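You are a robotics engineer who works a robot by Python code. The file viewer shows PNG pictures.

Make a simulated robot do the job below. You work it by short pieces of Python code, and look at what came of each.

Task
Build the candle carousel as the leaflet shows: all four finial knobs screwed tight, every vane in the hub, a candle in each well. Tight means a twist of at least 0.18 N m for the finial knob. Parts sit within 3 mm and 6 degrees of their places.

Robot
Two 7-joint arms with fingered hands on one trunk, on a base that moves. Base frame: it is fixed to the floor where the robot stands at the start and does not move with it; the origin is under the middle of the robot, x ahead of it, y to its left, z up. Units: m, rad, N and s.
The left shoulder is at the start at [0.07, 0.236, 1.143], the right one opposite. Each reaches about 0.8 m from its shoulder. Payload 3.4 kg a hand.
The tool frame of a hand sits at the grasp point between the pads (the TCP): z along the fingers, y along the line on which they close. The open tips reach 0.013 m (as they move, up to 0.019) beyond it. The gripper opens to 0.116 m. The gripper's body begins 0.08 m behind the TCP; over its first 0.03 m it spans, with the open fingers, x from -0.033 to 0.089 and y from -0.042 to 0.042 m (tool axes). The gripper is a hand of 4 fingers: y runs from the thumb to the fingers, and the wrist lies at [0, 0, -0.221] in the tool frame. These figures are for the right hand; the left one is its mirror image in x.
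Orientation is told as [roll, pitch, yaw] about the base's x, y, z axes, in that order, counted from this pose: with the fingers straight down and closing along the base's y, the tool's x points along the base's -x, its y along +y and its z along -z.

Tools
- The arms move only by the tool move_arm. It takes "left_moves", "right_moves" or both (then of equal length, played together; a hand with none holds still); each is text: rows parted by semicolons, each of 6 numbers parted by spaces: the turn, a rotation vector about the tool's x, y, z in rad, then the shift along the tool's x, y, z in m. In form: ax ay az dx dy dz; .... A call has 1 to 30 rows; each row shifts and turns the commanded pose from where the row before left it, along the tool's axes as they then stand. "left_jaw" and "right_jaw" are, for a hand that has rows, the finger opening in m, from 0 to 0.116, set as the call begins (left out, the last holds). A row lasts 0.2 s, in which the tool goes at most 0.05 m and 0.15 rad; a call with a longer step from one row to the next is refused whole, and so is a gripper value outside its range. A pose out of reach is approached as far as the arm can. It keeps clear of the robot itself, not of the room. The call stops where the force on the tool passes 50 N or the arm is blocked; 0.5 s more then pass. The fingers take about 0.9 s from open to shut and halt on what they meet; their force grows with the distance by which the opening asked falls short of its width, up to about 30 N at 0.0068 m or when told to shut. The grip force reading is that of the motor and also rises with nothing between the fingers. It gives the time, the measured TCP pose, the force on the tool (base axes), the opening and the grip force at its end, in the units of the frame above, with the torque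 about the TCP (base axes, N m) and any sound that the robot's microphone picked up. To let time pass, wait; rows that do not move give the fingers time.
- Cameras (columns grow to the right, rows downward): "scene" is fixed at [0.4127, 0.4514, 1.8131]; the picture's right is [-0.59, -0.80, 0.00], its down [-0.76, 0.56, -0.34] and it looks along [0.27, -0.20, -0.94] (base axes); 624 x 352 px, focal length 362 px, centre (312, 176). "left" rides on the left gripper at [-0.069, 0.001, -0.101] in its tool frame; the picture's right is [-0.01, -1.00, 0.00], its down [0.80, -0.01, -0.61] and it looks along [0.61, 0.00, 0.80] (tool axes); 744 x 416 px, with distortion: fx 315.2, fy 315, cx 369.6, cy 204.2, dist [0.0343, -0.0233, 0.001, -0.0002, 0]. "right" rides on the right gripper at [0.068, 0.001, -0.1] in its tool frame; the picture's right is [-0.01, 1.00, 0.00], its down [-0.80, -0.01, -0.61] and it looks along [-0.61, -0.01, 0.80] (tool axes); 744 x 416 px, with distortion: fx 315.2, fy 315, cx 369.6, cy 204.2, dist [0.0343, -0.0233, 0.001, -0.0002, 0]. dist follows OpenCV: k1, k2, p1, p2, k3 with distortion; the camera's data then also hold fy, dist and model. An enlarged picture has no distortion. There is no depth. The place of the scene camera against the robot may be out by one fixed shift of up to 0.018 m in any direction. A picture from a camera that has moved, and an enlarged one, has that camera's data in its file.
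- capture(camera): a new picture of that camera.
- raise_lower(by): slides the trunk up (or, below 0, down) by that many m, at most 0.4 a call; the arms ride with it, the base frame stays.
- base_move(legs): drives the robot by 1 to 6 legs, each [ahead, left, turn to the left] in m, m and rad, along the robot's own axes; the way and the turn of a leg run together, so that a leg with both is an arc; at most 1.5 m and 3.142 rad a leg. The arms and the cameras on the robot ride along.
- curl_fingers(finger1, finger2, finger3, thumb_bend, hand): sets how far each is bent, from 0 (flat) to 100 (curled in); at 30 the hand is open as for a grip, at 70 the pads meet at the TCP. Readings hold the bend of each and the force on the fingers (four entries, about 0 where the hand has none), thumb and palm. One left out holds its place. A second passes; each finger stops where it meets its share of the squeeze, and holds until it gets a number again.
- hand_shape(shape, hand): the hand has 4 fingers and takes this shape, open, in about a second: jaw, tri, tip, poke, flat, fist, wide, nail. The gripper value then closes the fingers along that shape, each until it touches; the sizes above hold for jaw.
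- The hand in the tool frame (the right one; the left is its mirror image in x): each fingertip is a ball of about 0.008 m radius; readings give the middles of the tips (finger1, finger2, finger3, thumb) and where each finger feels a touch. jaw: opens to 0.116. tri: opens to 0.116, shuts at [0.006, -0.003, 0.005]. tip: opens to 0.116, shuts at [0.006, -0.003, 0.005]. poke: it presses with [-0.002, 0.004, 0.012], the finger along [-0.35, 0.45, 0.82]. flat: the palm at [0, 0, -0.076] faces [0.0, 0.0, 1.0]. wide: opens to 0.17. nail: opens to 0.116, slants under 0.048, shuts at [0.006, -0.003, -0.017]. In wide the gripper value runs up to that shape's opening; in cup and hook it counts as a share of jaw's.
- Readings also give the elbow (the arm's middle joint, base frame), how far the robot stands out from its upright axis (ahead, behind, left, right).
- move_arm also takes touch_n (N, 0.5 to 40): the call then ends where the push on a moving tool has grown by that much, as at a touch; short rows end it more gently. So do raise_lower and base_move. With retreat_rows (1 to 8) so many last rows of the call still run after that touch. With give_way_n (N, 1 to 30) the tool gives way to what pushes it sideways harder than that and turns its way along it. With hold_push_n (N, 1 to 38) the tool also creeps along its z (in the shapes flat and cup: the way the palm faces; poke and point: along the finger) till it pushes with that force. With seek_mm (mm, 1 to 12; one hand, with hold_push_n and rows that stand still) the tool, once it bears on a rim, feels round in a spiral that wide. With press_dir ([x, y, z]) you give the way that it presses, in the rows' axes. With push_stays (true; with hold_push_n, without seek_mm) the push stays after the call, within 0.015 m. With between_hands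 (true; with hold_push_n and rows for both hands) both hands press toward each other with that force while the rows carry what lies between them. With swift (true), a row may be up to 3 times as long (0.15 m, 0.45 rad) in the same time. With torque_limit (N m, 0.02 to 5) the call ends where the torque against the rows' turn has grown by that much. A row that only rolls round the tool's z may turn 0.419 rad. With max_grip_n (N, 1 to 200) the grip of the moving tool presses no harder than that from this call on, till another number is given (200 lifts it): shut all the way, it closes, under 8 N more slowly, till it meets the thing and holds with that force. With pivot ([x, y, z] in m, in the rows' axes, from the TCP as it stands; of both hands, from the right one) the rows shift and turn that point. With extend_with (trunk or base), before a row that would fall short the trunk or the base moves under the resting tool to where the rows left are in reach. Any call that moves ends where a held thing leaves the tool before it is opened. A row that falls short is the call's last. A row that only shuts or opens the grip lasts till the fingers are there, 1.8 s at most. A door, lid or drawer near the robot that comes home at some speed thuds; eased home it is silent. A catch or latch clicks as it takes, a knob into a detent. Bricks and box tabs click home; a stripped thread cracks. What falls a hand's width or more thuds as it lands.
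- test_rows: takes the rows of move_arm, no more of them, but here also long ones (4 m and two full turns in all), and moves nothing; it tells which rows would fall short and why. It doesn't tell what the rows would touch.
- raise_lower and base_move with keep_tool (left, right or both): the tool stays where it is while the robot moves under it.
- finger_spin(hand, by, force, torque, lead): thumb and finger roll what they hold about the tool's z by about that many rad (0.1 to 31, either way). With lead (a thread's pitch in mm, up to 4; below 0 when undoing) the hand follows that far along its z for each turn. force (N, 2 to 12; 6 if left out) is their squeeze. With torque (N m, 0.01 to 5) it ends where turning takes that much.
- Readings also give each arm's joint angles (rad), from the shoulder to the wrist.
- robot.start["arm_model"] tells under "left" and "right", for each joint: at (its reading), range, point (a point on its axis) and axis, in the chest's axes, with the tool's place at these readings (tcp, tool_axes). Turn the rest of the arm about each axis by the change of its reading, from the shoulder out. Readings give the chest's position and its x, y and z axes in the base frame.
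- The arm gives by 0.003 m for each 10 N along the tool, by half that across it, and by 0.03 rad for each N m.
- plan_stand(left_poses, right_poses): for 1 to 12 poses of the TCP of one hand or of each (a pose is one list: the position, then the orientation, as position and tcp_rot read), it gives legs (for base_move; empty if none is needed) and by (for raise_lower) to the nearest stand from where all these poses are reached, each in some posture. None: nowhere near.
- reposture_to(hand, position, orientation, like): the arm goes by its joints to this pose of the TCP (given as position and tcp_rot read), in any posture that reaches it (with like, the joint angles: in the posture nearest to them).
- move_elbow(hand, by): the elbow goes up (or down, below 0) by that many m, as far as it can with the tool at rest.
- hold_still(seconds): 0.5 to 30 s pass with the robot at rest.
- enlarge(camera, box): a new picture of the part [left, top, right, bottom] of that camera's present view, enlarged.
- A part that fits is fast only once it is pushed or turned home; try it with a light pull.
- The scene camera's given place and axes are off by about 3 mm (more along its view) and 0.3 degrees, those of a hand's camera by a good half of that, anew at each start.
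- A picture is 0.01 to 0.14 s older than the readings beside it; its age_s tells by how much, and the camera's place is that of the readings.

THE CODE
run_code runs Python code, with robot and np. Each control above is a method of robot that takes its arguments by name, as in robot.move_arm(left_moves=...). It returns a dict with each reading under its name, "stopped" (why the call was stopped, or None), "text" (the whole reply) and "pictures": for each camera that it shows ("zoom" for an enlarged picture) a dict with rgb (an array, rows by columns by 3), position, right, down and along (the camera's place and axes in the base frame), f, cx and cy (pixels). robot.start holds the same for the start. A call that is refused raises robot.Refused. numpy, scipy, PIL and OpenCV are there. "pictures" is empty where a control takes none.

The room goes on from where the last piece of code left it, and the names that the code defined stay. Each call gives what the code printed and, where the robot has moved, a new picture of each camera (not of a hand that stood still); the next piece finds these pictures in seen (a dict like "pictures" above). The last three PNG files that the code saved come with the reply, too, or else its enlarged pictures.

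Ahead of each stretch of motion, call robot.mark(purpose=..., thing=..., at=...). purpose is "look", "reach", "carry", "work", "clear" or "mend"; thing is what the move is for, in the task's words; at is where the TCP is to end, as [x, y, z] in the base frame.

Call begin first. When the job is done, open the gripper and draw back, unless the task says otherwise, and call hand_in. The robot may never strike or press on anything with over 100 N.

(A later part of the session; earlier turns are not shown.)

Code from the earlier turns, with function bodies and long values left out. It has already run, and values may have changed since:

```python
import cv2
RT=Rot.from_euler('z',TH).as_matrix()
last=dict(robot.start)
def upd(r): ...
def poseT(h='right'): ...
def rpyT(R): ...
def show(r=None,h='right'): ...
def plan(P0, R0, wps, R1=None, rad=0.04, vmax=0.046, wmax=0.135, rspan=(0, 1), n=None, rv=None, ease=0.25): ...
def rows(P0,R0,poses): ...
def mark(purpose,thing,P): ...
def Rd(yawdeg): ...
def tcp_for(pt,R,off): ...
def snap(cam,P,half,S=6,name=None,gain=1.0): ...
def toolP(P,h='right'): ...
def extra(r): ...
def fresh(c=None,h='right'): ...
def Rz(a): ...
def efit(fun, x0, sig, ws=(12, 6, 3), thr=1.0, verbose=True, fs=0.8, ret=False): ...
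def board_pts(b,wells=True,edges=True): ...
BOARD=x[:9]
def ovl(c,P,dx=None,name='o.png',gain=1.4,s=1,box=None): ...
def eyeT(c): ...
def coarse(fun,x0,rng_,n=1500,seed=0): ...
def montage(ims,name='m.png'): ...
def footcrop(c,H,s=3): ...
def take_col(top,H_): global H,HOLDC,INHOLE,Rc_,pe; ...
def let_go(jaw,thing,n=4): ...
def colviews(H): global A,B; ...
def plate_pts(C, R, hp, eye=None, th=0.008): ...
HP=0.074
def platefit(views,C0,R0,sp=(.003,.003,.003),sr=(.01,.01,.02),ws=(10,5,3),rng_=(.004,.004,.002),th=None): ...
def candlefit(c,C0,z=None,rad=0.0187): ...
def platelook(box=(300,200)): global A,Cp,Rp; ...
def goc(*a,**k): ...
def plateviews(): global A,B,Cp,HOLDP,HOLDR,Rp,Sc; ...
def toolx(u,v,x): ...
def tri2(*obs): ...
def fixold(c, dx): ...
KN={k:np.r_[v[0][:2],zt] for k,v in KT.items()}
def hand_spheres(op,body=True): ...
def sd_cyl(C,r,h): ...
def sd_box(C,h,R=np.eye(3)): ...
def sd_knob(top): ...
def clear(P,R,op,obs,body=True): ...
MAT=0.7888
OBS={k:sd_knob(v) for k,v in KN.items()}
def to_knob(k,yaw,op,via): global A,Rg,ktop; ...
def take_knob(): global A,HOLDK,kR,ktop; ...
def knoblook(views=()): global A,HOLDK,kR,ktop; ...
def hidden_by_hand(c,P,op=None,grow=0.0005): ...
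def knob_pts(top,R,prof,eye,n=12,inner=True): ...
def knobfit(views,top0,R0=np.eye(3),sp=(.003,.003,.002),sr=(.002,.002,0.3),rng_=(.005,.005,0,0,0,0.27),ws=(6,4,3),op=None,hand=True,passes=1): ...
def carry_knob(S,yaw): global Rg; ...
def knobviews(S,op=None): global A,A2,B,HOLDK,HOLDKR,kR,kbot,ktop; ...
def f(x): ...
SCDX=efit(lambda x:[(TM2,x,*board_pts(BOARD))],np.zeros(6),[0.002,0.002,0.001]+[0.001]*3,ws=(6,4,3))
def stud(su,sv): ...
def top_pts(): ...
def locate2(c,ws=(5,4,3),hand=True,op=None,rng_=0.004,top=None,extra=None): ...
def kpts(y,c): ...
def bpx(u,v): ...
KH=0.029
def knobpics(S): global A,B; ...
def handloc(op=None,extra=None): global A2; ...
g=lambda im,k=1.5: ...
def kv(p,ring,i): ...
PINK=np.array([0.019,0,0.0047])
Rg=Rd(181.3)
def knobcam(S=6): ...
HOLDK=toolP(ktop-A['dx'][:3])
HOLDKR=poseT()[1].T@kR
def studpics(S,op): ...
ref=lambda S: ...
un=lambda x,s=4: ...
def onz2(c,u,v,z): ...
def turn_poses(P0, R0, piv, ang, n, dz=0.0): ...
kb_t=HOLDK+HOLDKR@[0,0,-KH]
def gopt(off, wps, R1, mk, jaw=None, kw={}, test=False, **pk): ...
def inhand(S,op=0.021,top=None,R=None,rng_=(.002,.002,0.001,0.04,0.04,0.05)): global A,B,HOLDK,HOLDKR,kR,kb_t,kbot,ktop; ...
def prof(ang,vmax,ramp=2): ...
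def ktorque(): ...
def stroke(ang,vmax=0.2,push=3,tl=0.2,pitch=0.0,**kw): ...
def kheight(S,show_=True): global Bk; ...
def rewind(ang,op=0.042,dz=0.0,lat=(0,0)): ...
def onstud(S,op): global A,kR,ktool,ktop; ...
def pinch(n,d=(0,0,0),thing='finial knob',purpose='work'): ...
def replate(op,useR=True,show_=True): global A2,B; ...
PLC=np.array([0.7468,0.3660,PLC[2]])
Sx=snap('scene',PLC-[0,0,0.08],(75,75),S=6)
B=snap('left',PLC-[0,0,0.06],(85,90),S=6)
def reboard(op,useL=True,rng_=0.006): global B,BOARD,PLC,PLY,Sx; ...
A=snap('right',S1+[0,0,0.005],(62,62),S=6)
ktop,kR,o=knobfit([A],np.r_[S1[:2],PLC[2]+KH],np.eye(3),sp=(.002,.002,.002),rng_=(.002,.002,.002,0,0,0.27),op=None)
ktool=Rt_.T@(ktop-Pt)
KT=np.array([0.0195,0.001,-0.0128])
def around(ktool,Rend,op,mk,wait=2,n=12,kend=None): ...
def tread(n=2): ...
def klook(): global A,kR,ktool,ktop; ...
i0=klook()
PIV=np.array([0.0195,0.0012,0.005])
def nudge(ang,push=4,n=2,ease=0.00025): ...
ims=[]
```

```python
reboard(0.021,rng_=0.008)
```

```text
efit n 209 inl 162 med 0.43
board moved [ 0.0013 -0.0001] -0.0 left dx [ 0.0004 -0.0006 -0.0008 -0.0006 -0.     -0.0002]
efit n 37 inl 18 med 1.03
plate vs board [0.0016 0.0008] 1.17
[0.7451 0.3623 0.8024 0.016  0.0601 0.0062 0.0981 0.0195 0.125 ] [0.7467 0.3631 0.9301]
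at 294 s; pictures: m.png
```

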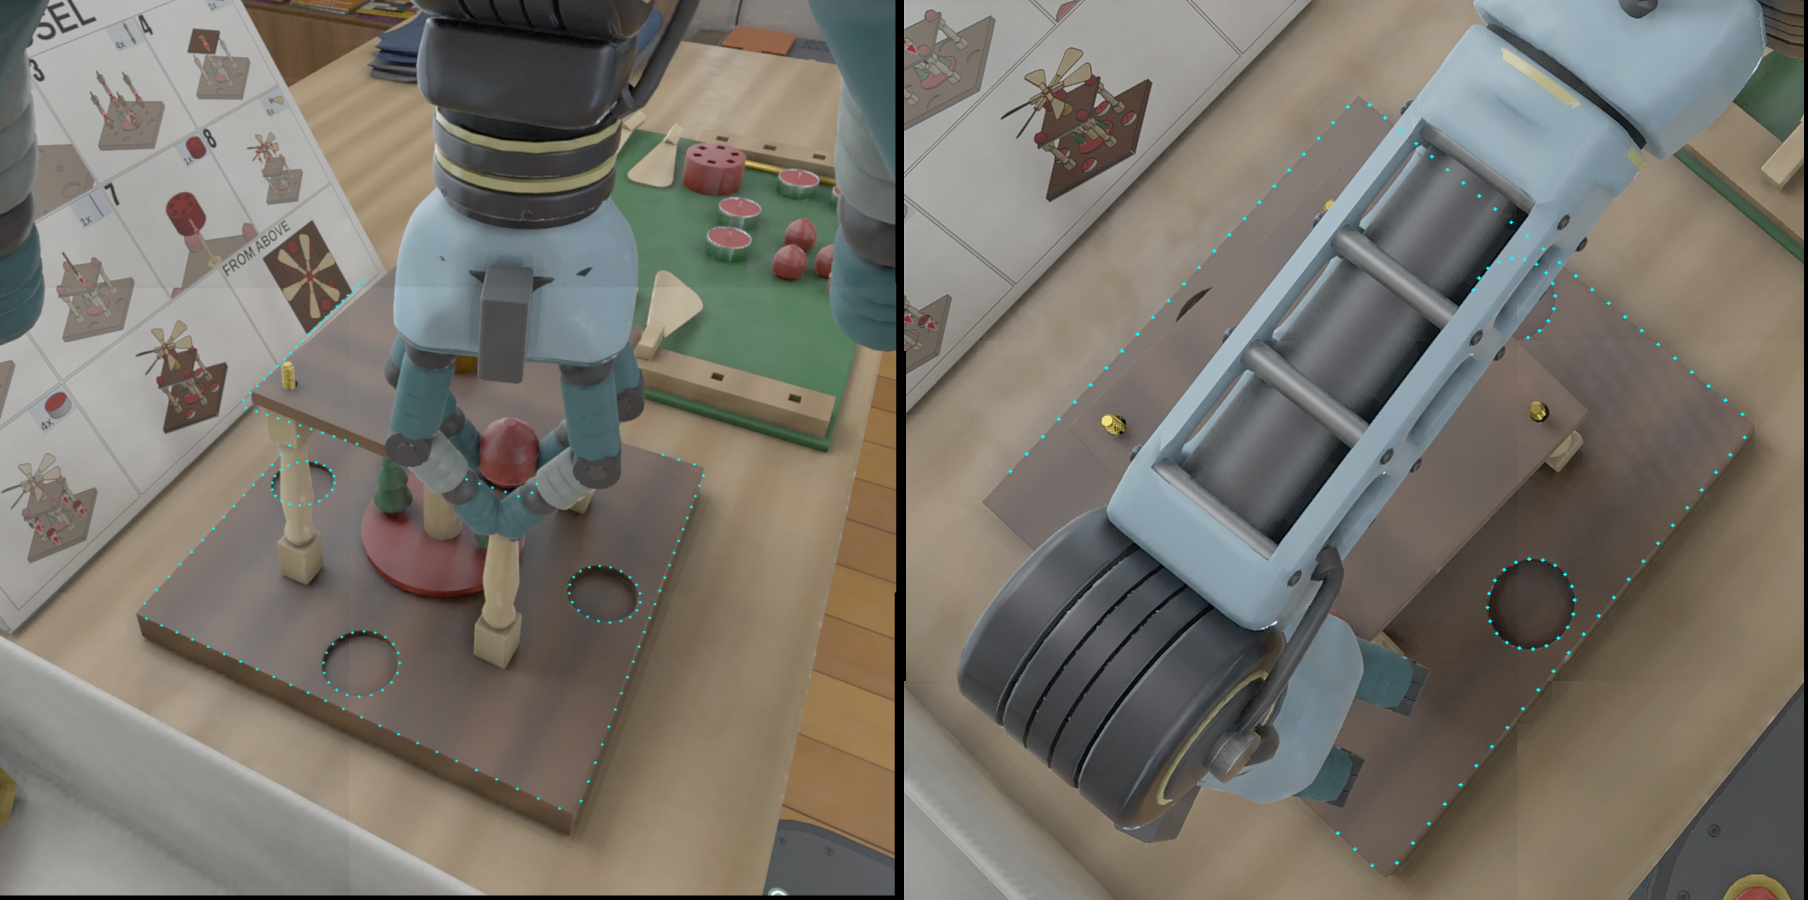

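```python
PLC=np.r_[BOARD[:2],PLC[2]];PLY=BOARD[3]
def twist(ang,n,tl=None,**kw):
    P0,R0=poseT();piv=P0+R0@PIV;mark('work','finial knob',piv+Rz(-ang)@(P0-piv))
    if tl: kw['torque_limit']=tl
    r=upd(robot.move_arm(right_moves='; '.join(['0 0 %.4f 0 0 0'%(ang/n)]*n),pivot=[float(x) for x in PIV],**kw));extra(r);return r
r=twist(0.24,2,tl=0.18,max_grip_n=32);tread(1);i0=klook();montage([i0])
```

```text
>> right_touch: [[0.0173, 0.0127, 0.0039], -, -, [0.0184, -0.0119, 0.0029]]
T [0.253 0.22 ] F [-0.05  0.92  1.42] ff [29.8, 0.0, 0.0, 0.0, 30.1, 0.0] tips [0.0187, 0.0177, 0.0045] [0.0188, -0.0165, 0.0033] touch [[0.0184, 0.0133, 0.0048], None, None, [0.0189, -0.0117, 0.0031]]
efit n 86 inl 55 med 0.45
knob top [0.6848 0.4231 0.9591] axis [-0.0038  0.0072  1.    ] yaw -29.9 sd [0.     0.     0.0001 0.0027 0.0032]
knob in tool [ 0.0193  0.0017 -0.0147] knob yaw -29.9 hand yaw 94.1 flats vs hand 11.0
at 297 s; pictures: scene, right, m.png
```

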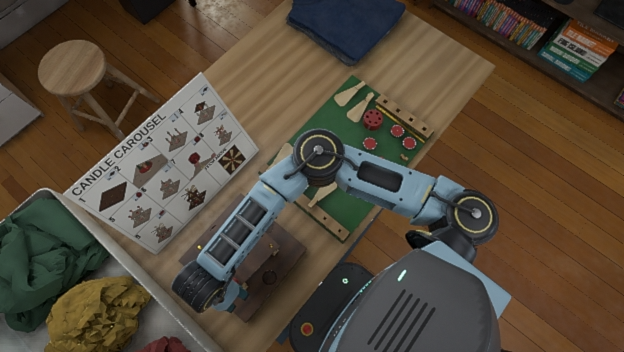

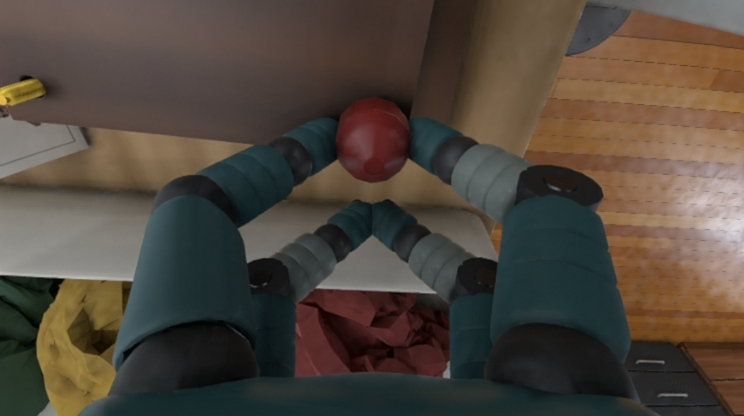

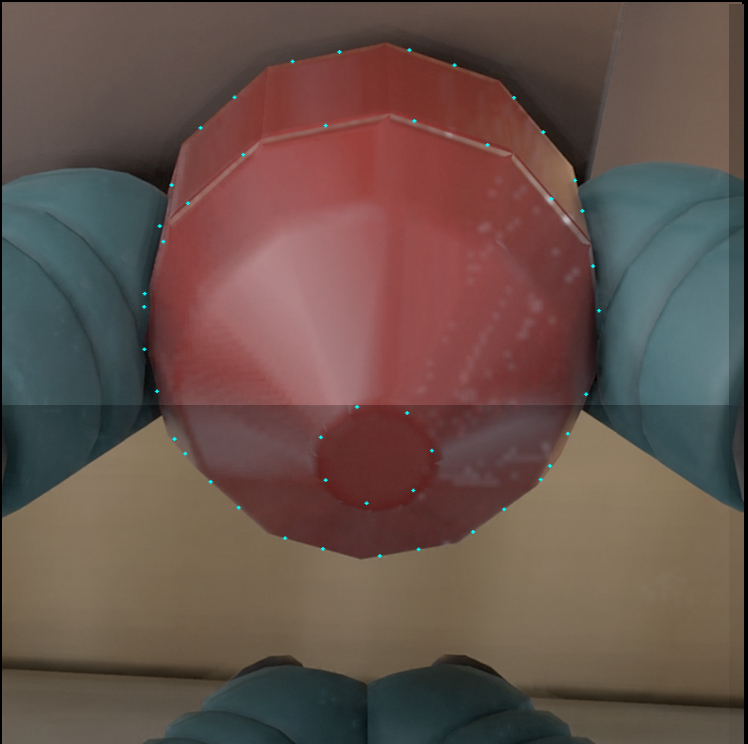

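```python
def frame(op,rng_=0.008,ry=0.12):
    global B,Sx
    B=snap('left',PLC-[0,0,0.06],(150,150),S=4)
    Sx=snap('scene',PLC-[0,0,0.08],(75,75),S=6);Sx['dx']=SCDX.copy()
    base=[];C0=np.array(BOARD[:3])
    for c in(B,Sx):
        P,T=board_pts(BOARD);P,T=P[80:],T[80:];e=eyeT(c);k=(PLC[2]-P[:,2])/(e[2]-P[:,2]);X=P+(e-P)*k[:,None];m=(abs(X[:,:2]-PLC[:2])>HP+0.005).any(1)
        m&=~hidden_by_hand(c,P,op,0.002);base.append((c,P[m],T[m]))
    f=lambda x:[(c,(x[3:9] if c is B else SCDX),C0+np.r_[x[:2],0]+(P-C0)@Rz(x[2]).T,T@Rz(x[2]).T) for c,P,T in base]
    x=coarse(f,np.zeros(9),(rng_,rng_,ry,0,0,0,0,0,0),n=5000);x=efit(f,x,[.005,.005,.03]+[.001]*3+[.0015]*3,ws=(6,4,3,2))
    print('board moved',x[:2].round(4),np.degrees(x[2]).round(2),'left dx',x[3:]);B['dx']=x[3:9]
    P,T=top_pts();m=~hidden_by_hand(B,P,op,0.002);Pb,Tb=P[m],T[m];m=~hidden_by_hand(Sx,P,op,0.002);Ps,Ts=P[m],T[m]
    f2=lambda x:[(c,c['dx'],PLC+np.r_[x[:2],0]+(P-PLC)@Rz(x[2]).T,T@Rz(x[2]).T) for c,P,T in((B,Pb,Tb),(Sx,Ps,Ts))]
    y=coarse(f2,np.zeros(3),(.012,.012,ry*1.3),n=6000);y=efit(f2,y,[.003,.003,.02],ws=(6,4,3,2));print('plate moved',y[:2].round(4),np.degrees(y[2]).round(2))
    o=f(x);o2=f2(y);i0=ovl(B,np.vstack([o[0][2],o2[0][2]]),B['dx'],None,gain=1.7)[::-1,::-1];i1=ovl(Sx,np.vstack([o[1][2],o2[1][2]]),SCDX,None,gain=1.7)
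    montage([cv2.resize(i0,(900,900),interpolation=cv2.INTER_AREA),i1]);return x,y
x,y=frame(0.021)
```

```text
efit n 210 inl 167 med 0.38
board moved [-0.     -0.0001] -0.01 left dx [-0.0007 -0.0001  0.0003 -0.0001 -0.0003 -0.0008]
efit n 105 inl 67 med 0.59
plate moved [-0.0043 -0.005 ] -4.35
at 300 s; pictures: m.png
```

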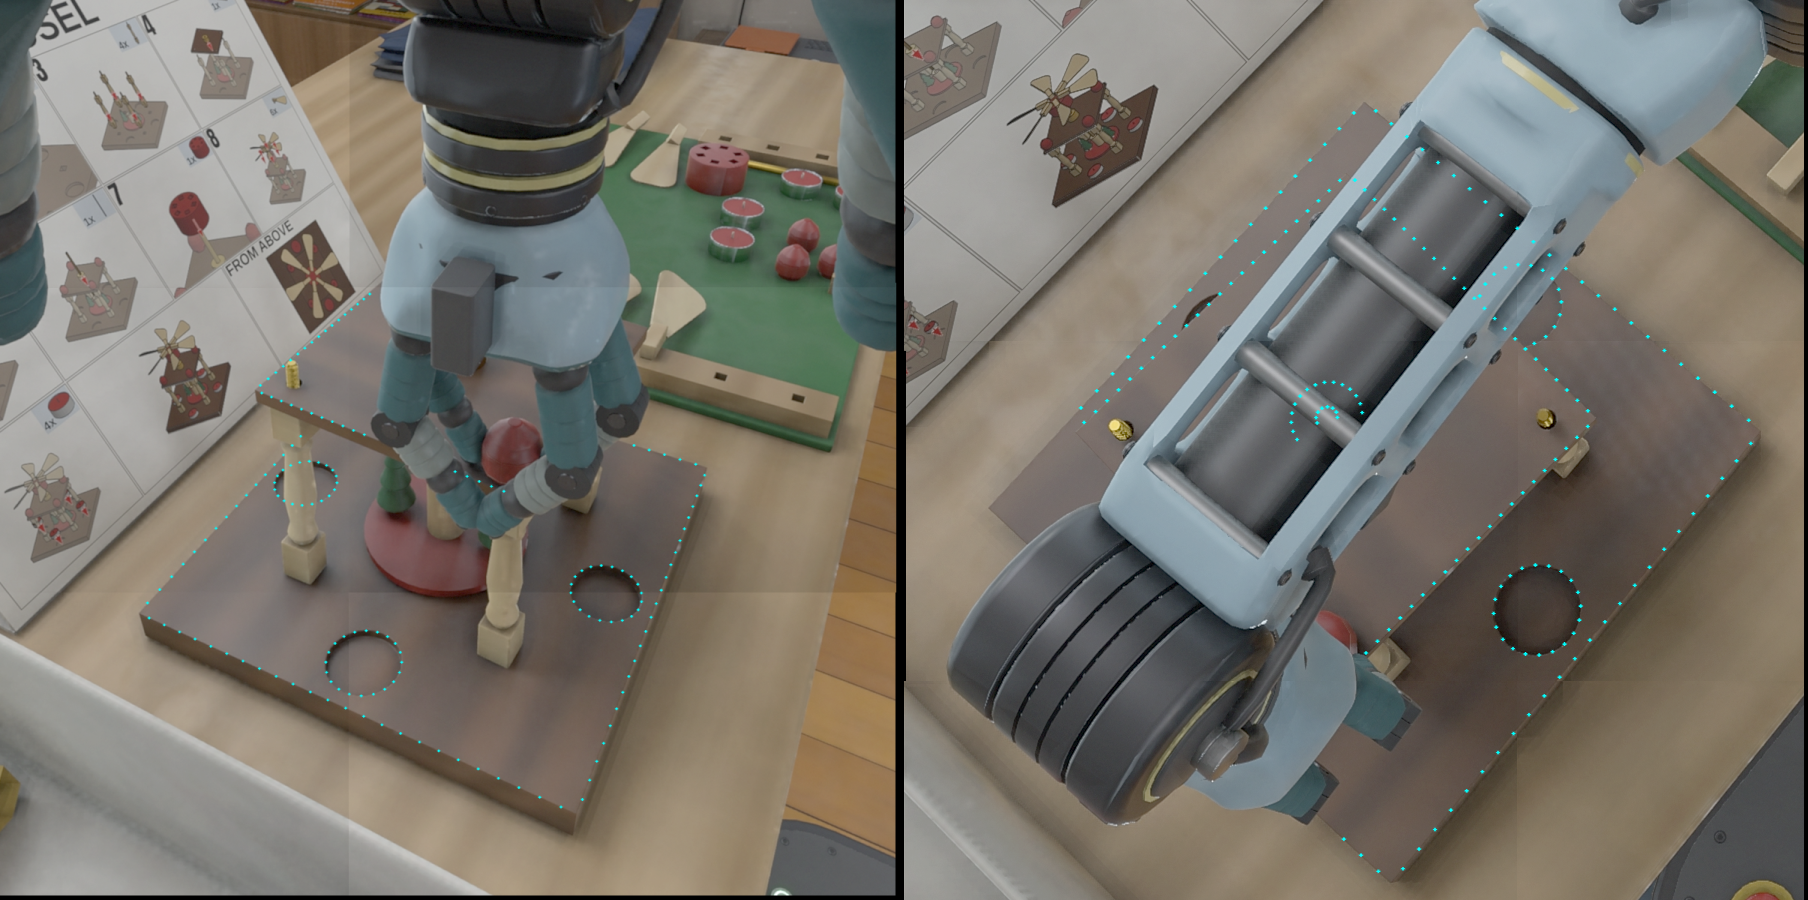

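```python
r=twist(0.08,1,tl=0.12);tread(1);i0=klook();montage([i0])
```

```text
>> right_touch: [[0.0178, 0.0131, 0.0047], -, -, [0.0183, -0.0118, 0.0027]]
T [0.278 0.271] F [-1.71 -0.13  1.76] ff [30.3, 0.0, 0.1, 0.0, 28.8, 0.1] tips [0.0187, 0.0177, 0.0045] [0.0175, -0.0161, 0.0029] touch [[0.0181, 0.0135, 0.004], None, None, [0.0188, -0.0122, 0.0041]]
efit n 86 inl 62 med 0.47
knob top [0.6847 0.4235 0.9598] axis [-0.002   0.0098  1.    ] yaw -32.8 sd [0.     0.     0.0001 0.0027 0.0026]
knob in tool [ 0.0193  0.0014 -0.0146] knob yaw -32.8 hand yaw 89.7 flats vs hand 12.5
at 302 s; pictures: scene, right, m.png
```

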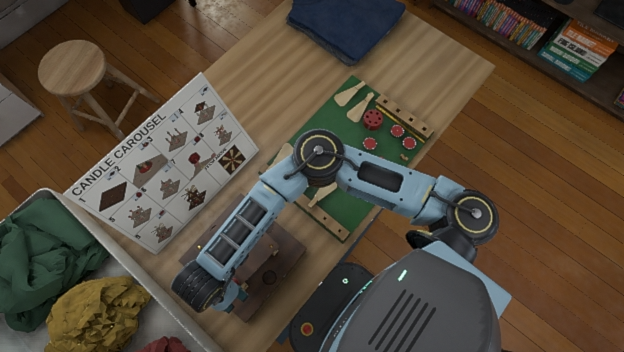

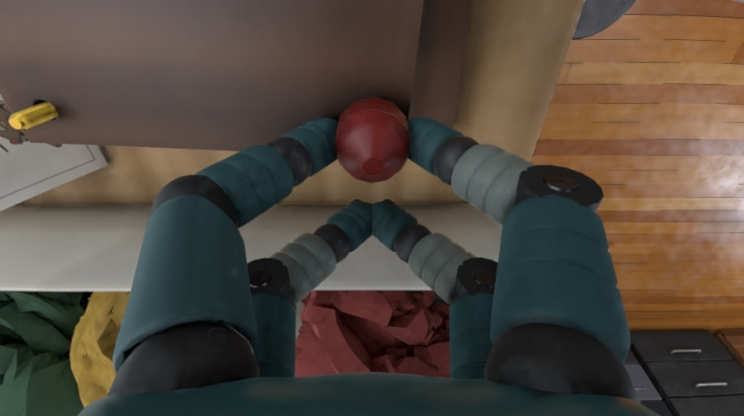

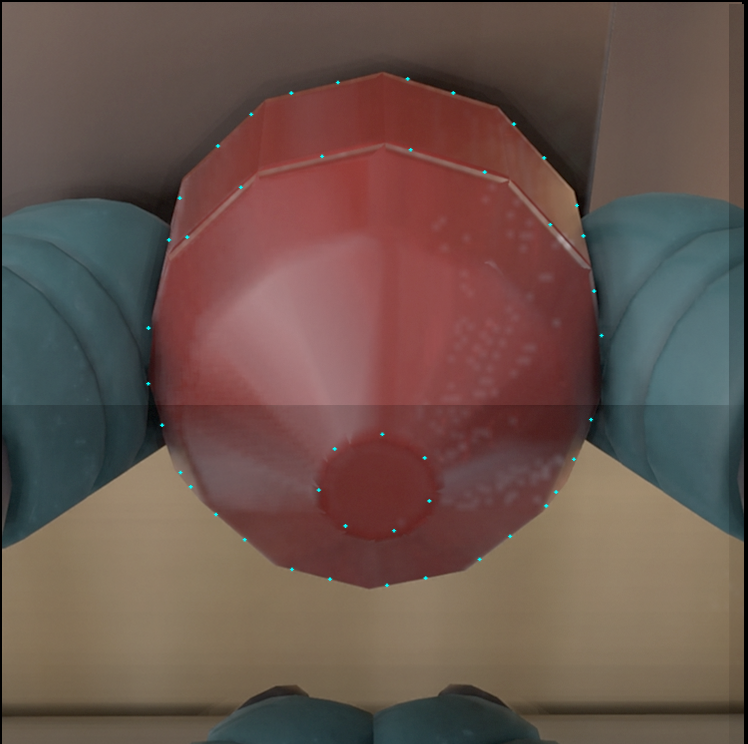

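```python
r=twist(-0.13,2);tread(0);i0=klook()
x,y=frame(0.021)
```

```text
>> right_touch: [[0.0179, 0.0129, 0.0042], -, -, [0.0187, -0.0125, 0.004]]
T [-0.007] F [-1.1688  0.272   2.1   ] ff [29.8, 0.0, 0.1, 0.1, 28.6, 0.0] tips [0.0187, 0.0177, 0.0045] [0.019, -0.0163, 0.0024] touch [[0.0179, 0.0129, 0.0042], None, None, [0.0187, -0.0125, 0.004]]
efit n 86 inl 57 med 0.44
knob top [0.6837 0.4225 0.959 ] axis [-0.0027  0.0061  1.    ] yaw -29.9 sd [0.     0.     0.0001 0.0025 0.0029]
knob in tool [ 0.0196  0.0014 -0.0147] knob yaw -29.9 hand yaw 96.5 flats vs hand 8.7
efit n 205 inl 158 med 0.46
board moved [-0. -0.] -0.02 left dx [ 0.0004 -0.0007 -0.001  -0.0006 -0.     -0.0003]
efit n 98 inl 56 med 0.72
plate moved [-0.0023 -0.0029] -2.08
at 304 s; pictures: scene, right, m.png
```

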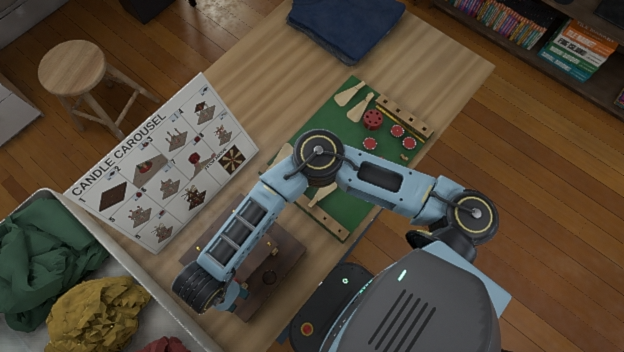

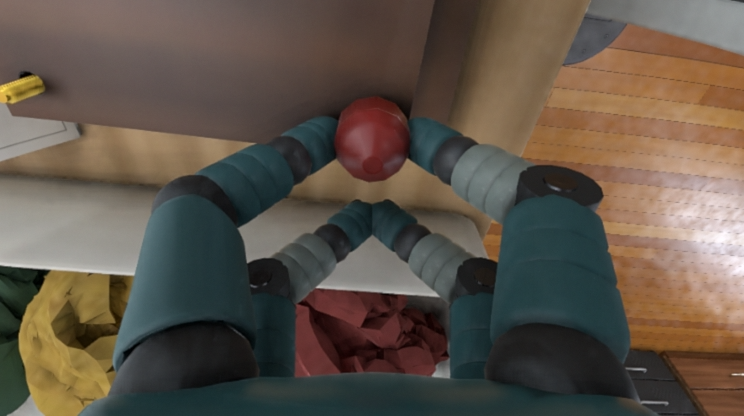

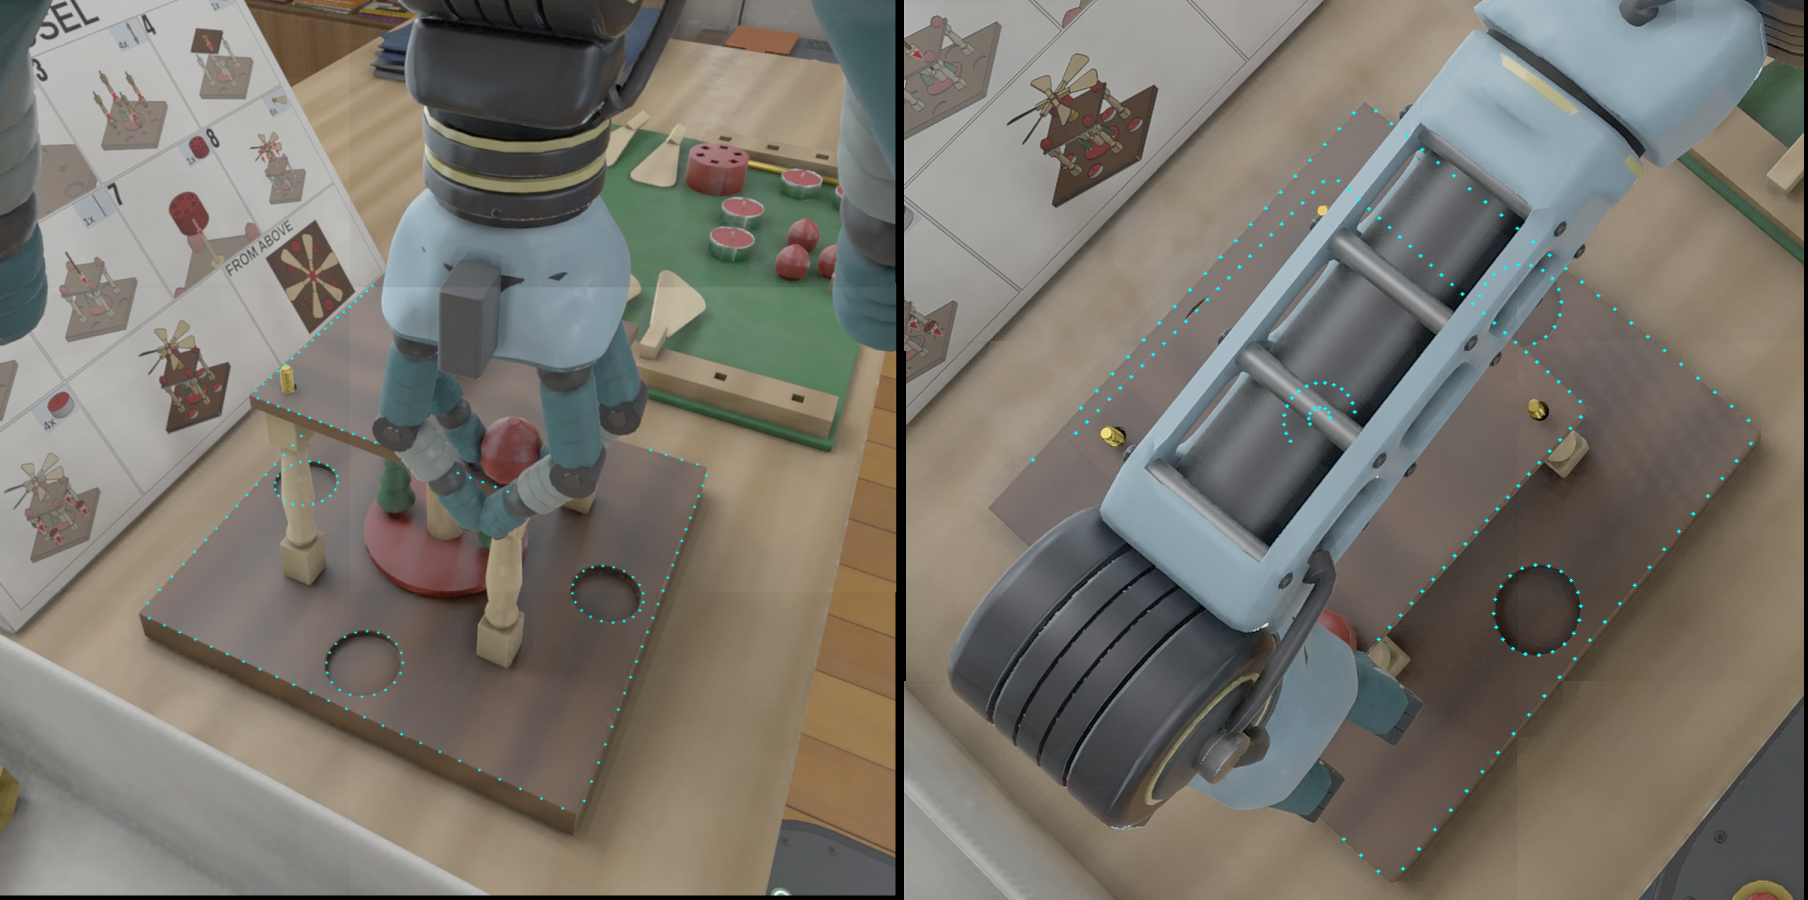

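```python
r=twist(-0.048,1);tread(0);i0=klook()
x,y=frame(0.021,ry=0.04)
```

```text
>> right_touch: [[0.0196, 0.0119, 0.0027], -, -, [0.0188, -0.0115, 0.0036]]
T [-0.017] F [0.3602 0.2242 3.8   ] ff [29.7, 0.0, 0.0, 0.1, 29.7, 0.0] tips [0.019, 0.0167, 0.0025] [0.0189, -0.0171, 0.0028] touch [[0.0196, 0.0119, 0.0027], None, None, [0.0188, -0.0115, 0.0036]]
efit n 88 inl 56 med 0.45
knob top [0.6838 0.4222 0.9583] axis [-0.0031  0.0029  1.    ] yaw -28.4 sd [0.     0.     0.0001 0.0027 0.0031]
knob in tool [ 0.0197  0.0012 -0.0149] knob yaw -28.4 hand yaw 99.6 flats vs hand 7.1
efit n 206 inl 157 med 0.46
board moved [-0.     -0.0001] -0.02 left dx [ 0.0004 -0.0007 -0.0009 -0.0006 -0.     -0.0003]
efit n 108 inl 80 med 0.65
plate moved [-0.0002 -0.0015] -0.53
at 305 s; pictures: scene, right, m.png
```

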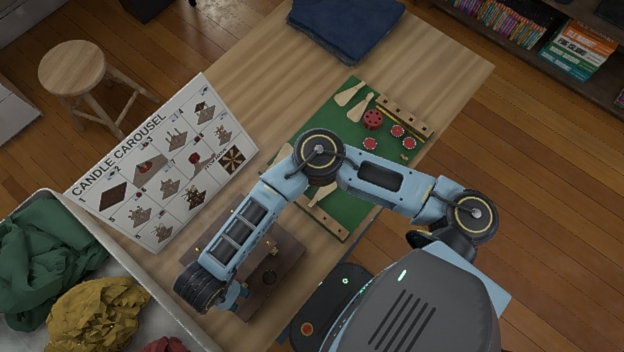

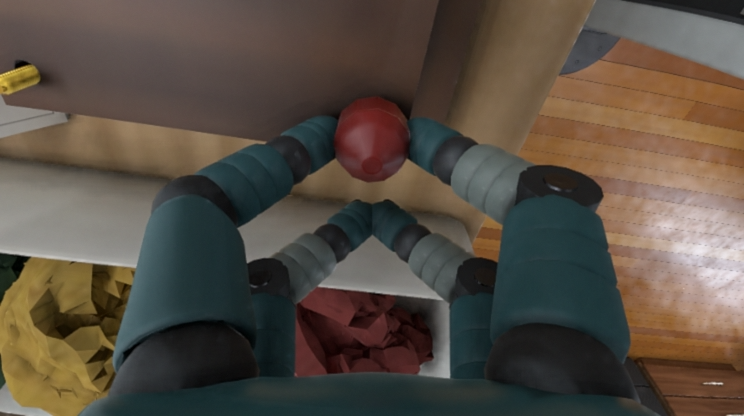

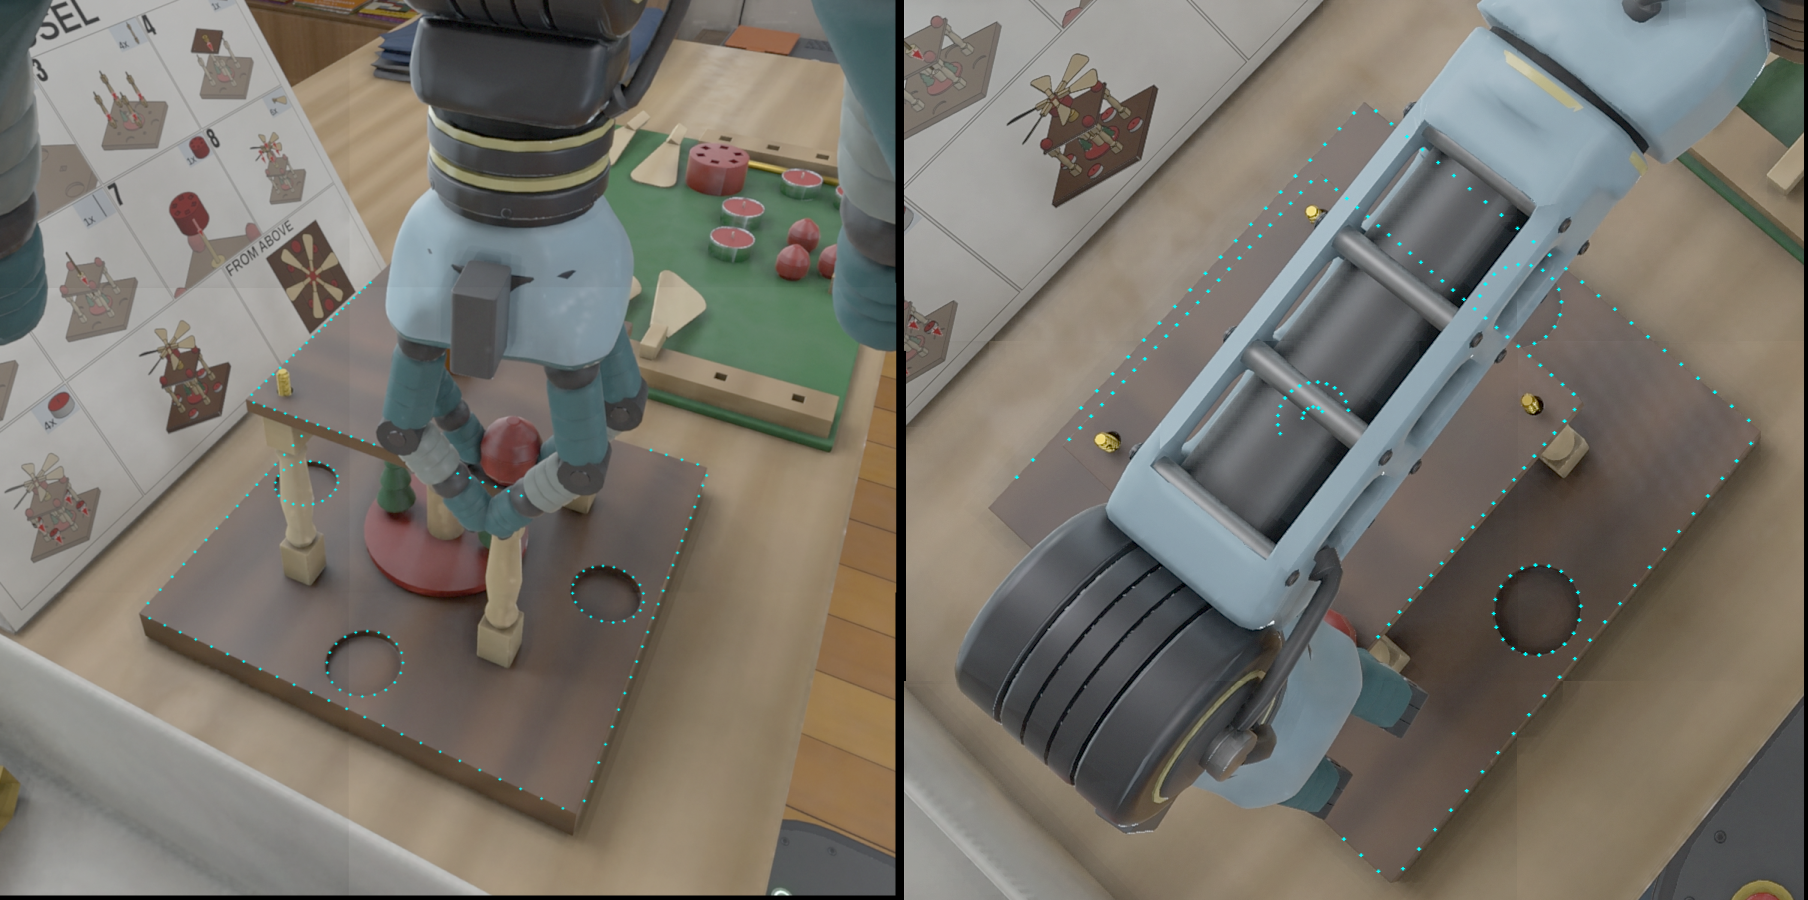

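```python
PLC=PLC+np.r_[y[:2],0];PLY+=y[2]
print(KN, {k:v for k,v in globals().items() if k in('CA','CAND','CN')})
OBS.pop('k4',None);OBS['c4']=sd_cyl(np.array([0.673,-0.066,MAT]),0.0195,0.017)
for order in(['k1','k3','k2'],['k3','k1','k2']):
    ob=dict(OBS)
    for k in order:
        ob.pop(k);o=[]
        for yaw in range(105,300,30):
            R=Rd(yaw);P=tcp_for(np.r_[KN[k][:2],MAT+0.012],R,PINK)
            c=min(clear(P,R,op,ob) for op in(0.036,0.02))
            S=hand_spheres(-0.006);S=S[S[:,0]<0];Q=P+S[:,:3]@R.T;c2=min((f(Q)-S[:,3]).min() for f in ob.values())
            o.append((yaw,round(float(min(c[0],c2))*1e3,1),c[1]))
        print(k,o)
```

```text
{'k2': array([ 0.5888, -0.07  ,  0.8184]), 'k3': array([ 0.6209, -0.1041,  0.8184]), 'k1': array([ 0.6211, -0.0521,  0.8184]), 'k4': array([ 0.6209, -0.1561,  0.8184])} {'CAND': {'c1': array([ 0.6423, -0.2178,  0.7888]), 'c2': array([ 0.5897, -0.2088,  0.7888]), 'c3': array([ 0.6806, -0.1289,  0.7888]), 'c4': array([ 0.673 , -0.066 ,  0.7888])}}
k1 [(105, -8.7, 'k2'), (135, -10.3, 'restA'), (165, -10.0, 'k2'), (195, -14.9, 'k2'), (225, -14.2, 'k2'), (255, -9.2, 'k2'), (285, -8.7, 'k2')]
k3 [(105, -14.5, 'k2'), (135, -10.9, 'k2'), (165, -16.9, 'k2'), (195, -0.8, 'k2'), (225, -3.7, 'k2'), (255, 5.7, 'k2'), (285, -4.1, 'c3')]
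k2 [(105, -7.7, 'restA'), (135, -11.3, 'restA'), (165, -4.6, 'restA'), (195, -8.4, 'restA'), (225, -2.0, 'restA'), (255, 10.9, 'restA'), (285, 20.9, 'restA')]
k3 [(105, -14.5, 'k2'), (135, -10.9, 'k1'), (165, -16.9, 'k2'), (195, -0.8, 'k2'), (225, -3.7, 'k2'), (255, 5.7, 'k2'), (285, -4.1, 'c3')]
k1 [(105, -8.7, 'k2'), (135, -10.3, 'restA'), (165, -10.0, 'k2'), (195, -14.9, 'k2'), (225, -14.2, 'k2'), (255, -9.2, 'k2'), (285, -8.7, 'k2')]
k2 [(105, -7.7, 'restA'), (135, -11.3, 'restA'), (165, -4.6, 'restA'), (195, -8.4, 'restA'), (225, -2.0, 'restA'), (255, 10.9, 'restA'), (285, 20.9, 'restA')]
at 305 s; pictures: none, as the robot has not moved
```

```python
def kclear(k,ob,yaw,op0=0.036):
    R=Rd(yaw);P=tcp_for(np.r_[KN[k][:2],MAT+0.012],R,PINK)
    c=min(clear(P,R,op,ob) for op in(op0,0.02))
    S=hand_spheres(-0.006);S=S[S[:,0]<0];Q=P+S[:,:3]@R.T;c2=min(((f(Q)-S[:,3]).min(),n) for n,f in ob.items())
    c=min(c,c2);return (yaw,round(float(c[0])*1e3,1),c[1])
for order in(['k3','k2','k1'],):
    ob=dict(OBS)
    for k in order:
        ob.pop(k);print(k,[kclear(k,ob,yaw) for yaw in range(15,360,30)])
ob=dict(OBS);ob.pop('k3');ob.pop('k1');print('k1 second',[kclear('k1',ob,yaw) for yaw in range(15,360,30)])
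P0,R0=poseT()
for S in(stud(1,-1),stud(1,1),stud(-1,-1)):
    Rs=Rd(335);G=tcp_for(np.r_[S[:2],0.958],Rs,KT)
    ps=[(P0+[0,0,0.04],R0),(G+[0,0,0.04],Rd(180)),(G+[0,0,0.04],Rd(260)),(G,Rs)]+turn_poses(G,Rs,S,5.6,10)
    print(S,robot.test_rows(right_moves=rows(P0,R0,ps))['text'].split('\n')[0])
```

```text
k3 [(15, -8.7, 'c3'), (45, -10.8, 'k1'), (75, -8.8, 'c4'), (105, -14.5, 'k2'), (135, -10.9, 'k2'), (165, -16.9, 'k2'), (195, -0.8, 'k2'), (225, -3.7, 'k2'), (255, 5.7, 'k2'), (285, -4.1, 'c3'), (315, -5.7, 'c3'), (345, -4.9, 'c4')]
k2 [(15, -14.9, 'k1'), (45, -14.2, 'k1'), (75, -9.2, 'k1'), (105, -8.7, 'k1'), (135, -11.3, 'restA'), (165, -4.6, 'restA'), (195, -8.4, 'restA'), (225, -2.0, 'restA'), (255, 4.1, 'k1'), (285, -8.7, 'k1'), (315, -8.0, 'k1'), (345, -10.0, 'k1')]
k1 [(15, -12.3, 'c4'), (45, -5.7, 'c4'), (75, -2.5, 'c4'), (105, 4.5, 'c4'), (135, -10.3, 'restA'), (165, -9.5, 'restA'), (195, -9.2, 'restA'), (225, 4.5, 'c4'), (255, -2.5, 'c4'), (285, -5.7, 'c4'), (315, -12.3, 'c4'), (345, -11.0, 'c4')]
k1 second [(15, -12.3, 'c4'), (45, -5.7, 'c4'), (75, -2.5, 'c4'), (105, -8.7, 'k2'), (135, -10.3, 'restA'), (165, -10.0, 'k2'), (195, -14.9, 'k2'), (225, -14.2, 'k2'), (255, -9.2, 'k2'), (285, -8.7, 'k2'), (315, -12.3, 'c4'), (345, -11.0, 'c4')]
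[0.8052 0.3012 0.9424] right hand would fall short: row 4 (row 4: joint 7 at its end (1 is at the shoulder); short by 0.003 m and 0.105 rad; another posture of the arm reaches the last pose; with extend_with the robot looks for a place from which the rows are in reach)
[0.8044 0.4212 0.9424] right hand would fall short: row 4 (row 4: joint 7 at its end (1 is at the shoulder); short by 0.004 m and 0.14 rad; another posture of the arm reaches the last pose; with extend_with the robot looks for a place from which the rows are in reach)
[0.6852 0.3004 0.9424] every row is in reach
at 305 s; pictures: scene
```

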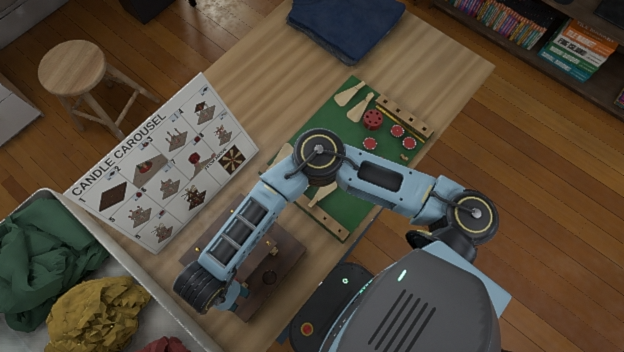

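```python
KT=np.array([0.0195,0.001,-0.0128])
def to_knob2(k,yaw,via,op=0.036,hov=0.022):
    global A,ktop,kR,ktool,Rg
    Rg=Rd(yaw);P0,R0=poseT();G=tcp_for(KN[k]+[0,0,hov],Rg,KT);y0=rpyT(R0)[2]%360
    wps=[[P0[0],P0[1],0.995]]+via+[G+[0,0,0.035],G]
    ps=[(P0,R0)]*2+plan(P0,R0,wps,Rg,rspan=(0.06,0.9),rad=[0.025]+[0.08]*len(via)+[0.025],ease=0.18)
    if len(ps)>30: ps=[(P0,R0)]*2+plan(P0,R0,wps,Rg,rspan=(0.06,0.9),rad=[0.025]+[0.08]*len(via)+[0.025],n=28,ease=0.12,wmax=0.145)
    rw=rows(P0,R0,ps);t=robot.test_rows(right_moves=rw)['text']
    if 'every row is in reach' not in t: print(len(ps),t);raise RuntimeError('reach')
    mark('reach','finial knob',G);r=upd(robot.move_arm(right_moves=rw,right_jaw=op));show();extra(r)
    return matlook(k,op)
def matlook(k,op):
    global A,ktop,kR,ktool
    A=snap('right',KN[k]-[0,0,0.012],(75,62),S=6);fresh(A);A['dx']=None;P0,R0=poseT()
    ktop,kR,o=knobfit([A],KN[k],op=op);ktool=toolP(ktop);print('knob top in tool',ktool);montage([ovl(A,o[0][2],None,None)])
to_knob2('k3',255,[[0.68,0.13,0.985]])
```

```text
right uvz [ 0.6111 -0.124   0.8266] rpy [  -0.2   -0.2 -105.2] w 0.0357 gf 0.0 F [-0.5 -0.5 -0.2] M [0.04, 0.0, -0.01] ff [0.0, 0.0, 0.0, 0.0, 0.0, 0.1] q [ 1.24  1.84 -1.78  2.22 -1.84  1.11 -2.45] zc 1.1824 t 313.9 stop None
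efit n 91 inl 67 med 0.52
knob top [ 0.6207 -0.1031  0.8167] axis [0.0011 0.0004 1.    ] yaw -0.0 sd [0.     0.     0.0002 0.0017 0.0017]
knob top in tool [0.022  0.004  0.0102]
at 314 s; pictures: scene, right, m.png
```

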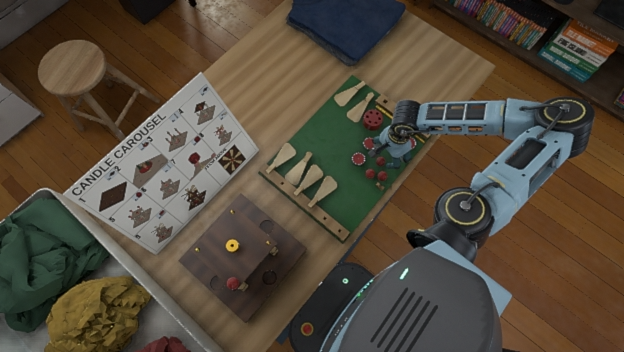

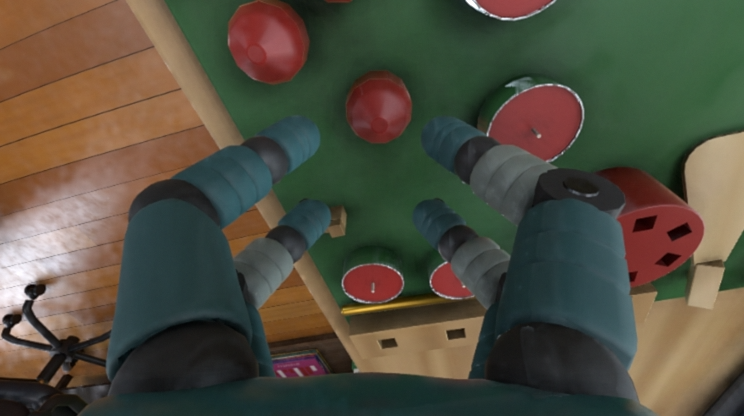

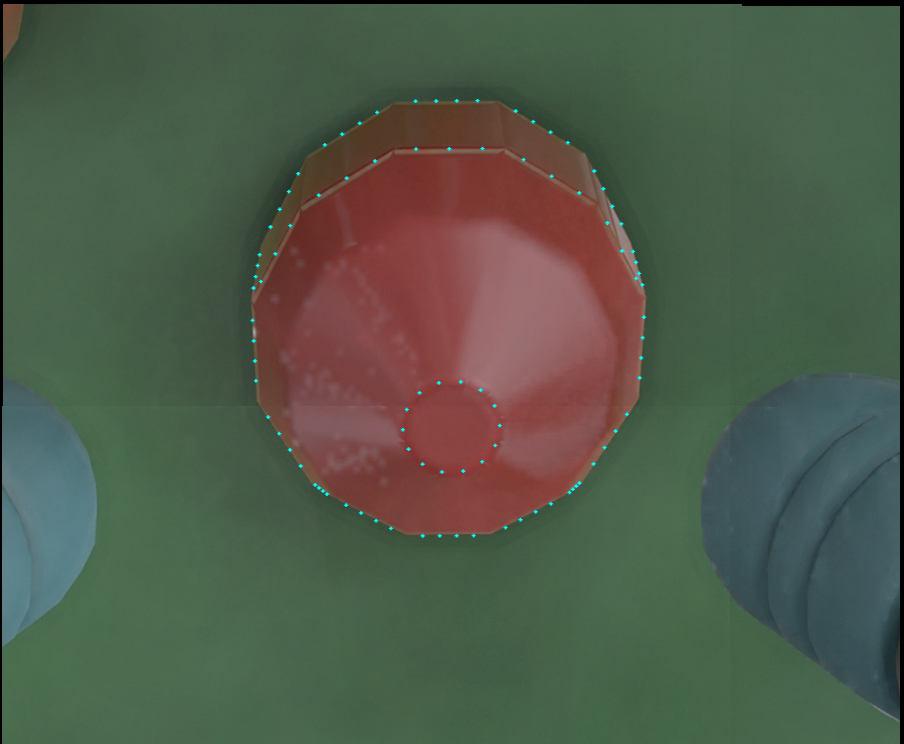

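```python
KT=np.array([0.0193,0.0011,-0.0125])
def take_knob(k,n=20,op=0.036):
    global HOLDK,HOLDKR,kb_t
    P0,R0=poseT();G=tcp_for(ktop,Rg,KT)
    r=goc([np.r_[G[:2],G[2]+0.012],G],Rg,rad=0.006,n=5,mk=('reach','finial knob'))
    matlook(k,op);d=ktool-KT;print('left to correct',d)
    if np.abs(d).max()>0.0035: raise RuntimeError('off')
    pinch(n,np.clip(d*0.8,-0.002,0.002),purpose='reach')
    i0=klook();montage([i0]);P0,R0=poseT();HOLDK=ktool.copy();HOLDKR=R0.T@kR;kb_t=HOLDK+HOLDKR@[0,0,-KH]
take_knob('k3')
```

```text
right uvz [ 0.6162 -0.1212  0.8036] rpy [   0.1    0.2 -105.3] w 0.0357 gf 0.1 F [-0.4  0.4 -0.2] M [-0.04, 0.02, -0.01] ff [0.0, 0.0, 0.0, 0.1, 0.0, 0.1] q [ 1.21  1.78 -1.82  2.17 -1.87  1.03 -2.42] zc 1.1824 t 315.3 stop None
efit n 92 inl 65 med 0.33
knob top [ 0.6209 -0.1041  0.8172] axis [0.0007 0.0002 1.    ] yaw 0.0 sd [0.     0.     0.0001 0.0017 0.0017]
knob top in tool [ 0.0193  0.0005 -0.0126]
left to correct [-0.     -0.0006 -0.0001]
right uvz [ 0.6165 -0.1212  0.8025] rpy [   0.1    0.2 -105.3] w 0.0136 gf 19.8 F [-1.9 -0.1 -0.6] M [0.02, -0.01, 0.0] ff [19.6, 0.0, 0.0, 0.0, 19.6, 0.0] q [ 1.21  1.78 -1.82  2.17 -1.87  1.03 -2.42] zc 1.1824 t 317.4 stop None
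  >> right_mean force: [0.08, -0.08, 0.25]
  >> right_touch: [[0.0194, 0.0134, 0.0045], -, -, [0.0192, -0.0105, 0.0044]]
[[0.0191, 0.0175, 0.0046], [-0.0188, 0.005, 0.0043], [-0.019, -0.0042, 0.0034], [0.0192, -0.0157, 0.0042]]
efit n 81 inl 55 med 0.47
knob top [ 0.6217 -0.1047  0.8189] axis [ 0.0276 -0.0147  0.9995] yaw 3.4 sd [0.     0.     0.0001 0.0029 0.0029]
knob in tool [ 0.0186  0.0024 -0.0137] knob yaw 3.4 hand yaw -105.2 flats vs hand 3.5
at 317 s; pictures: scene, right, m.png
```

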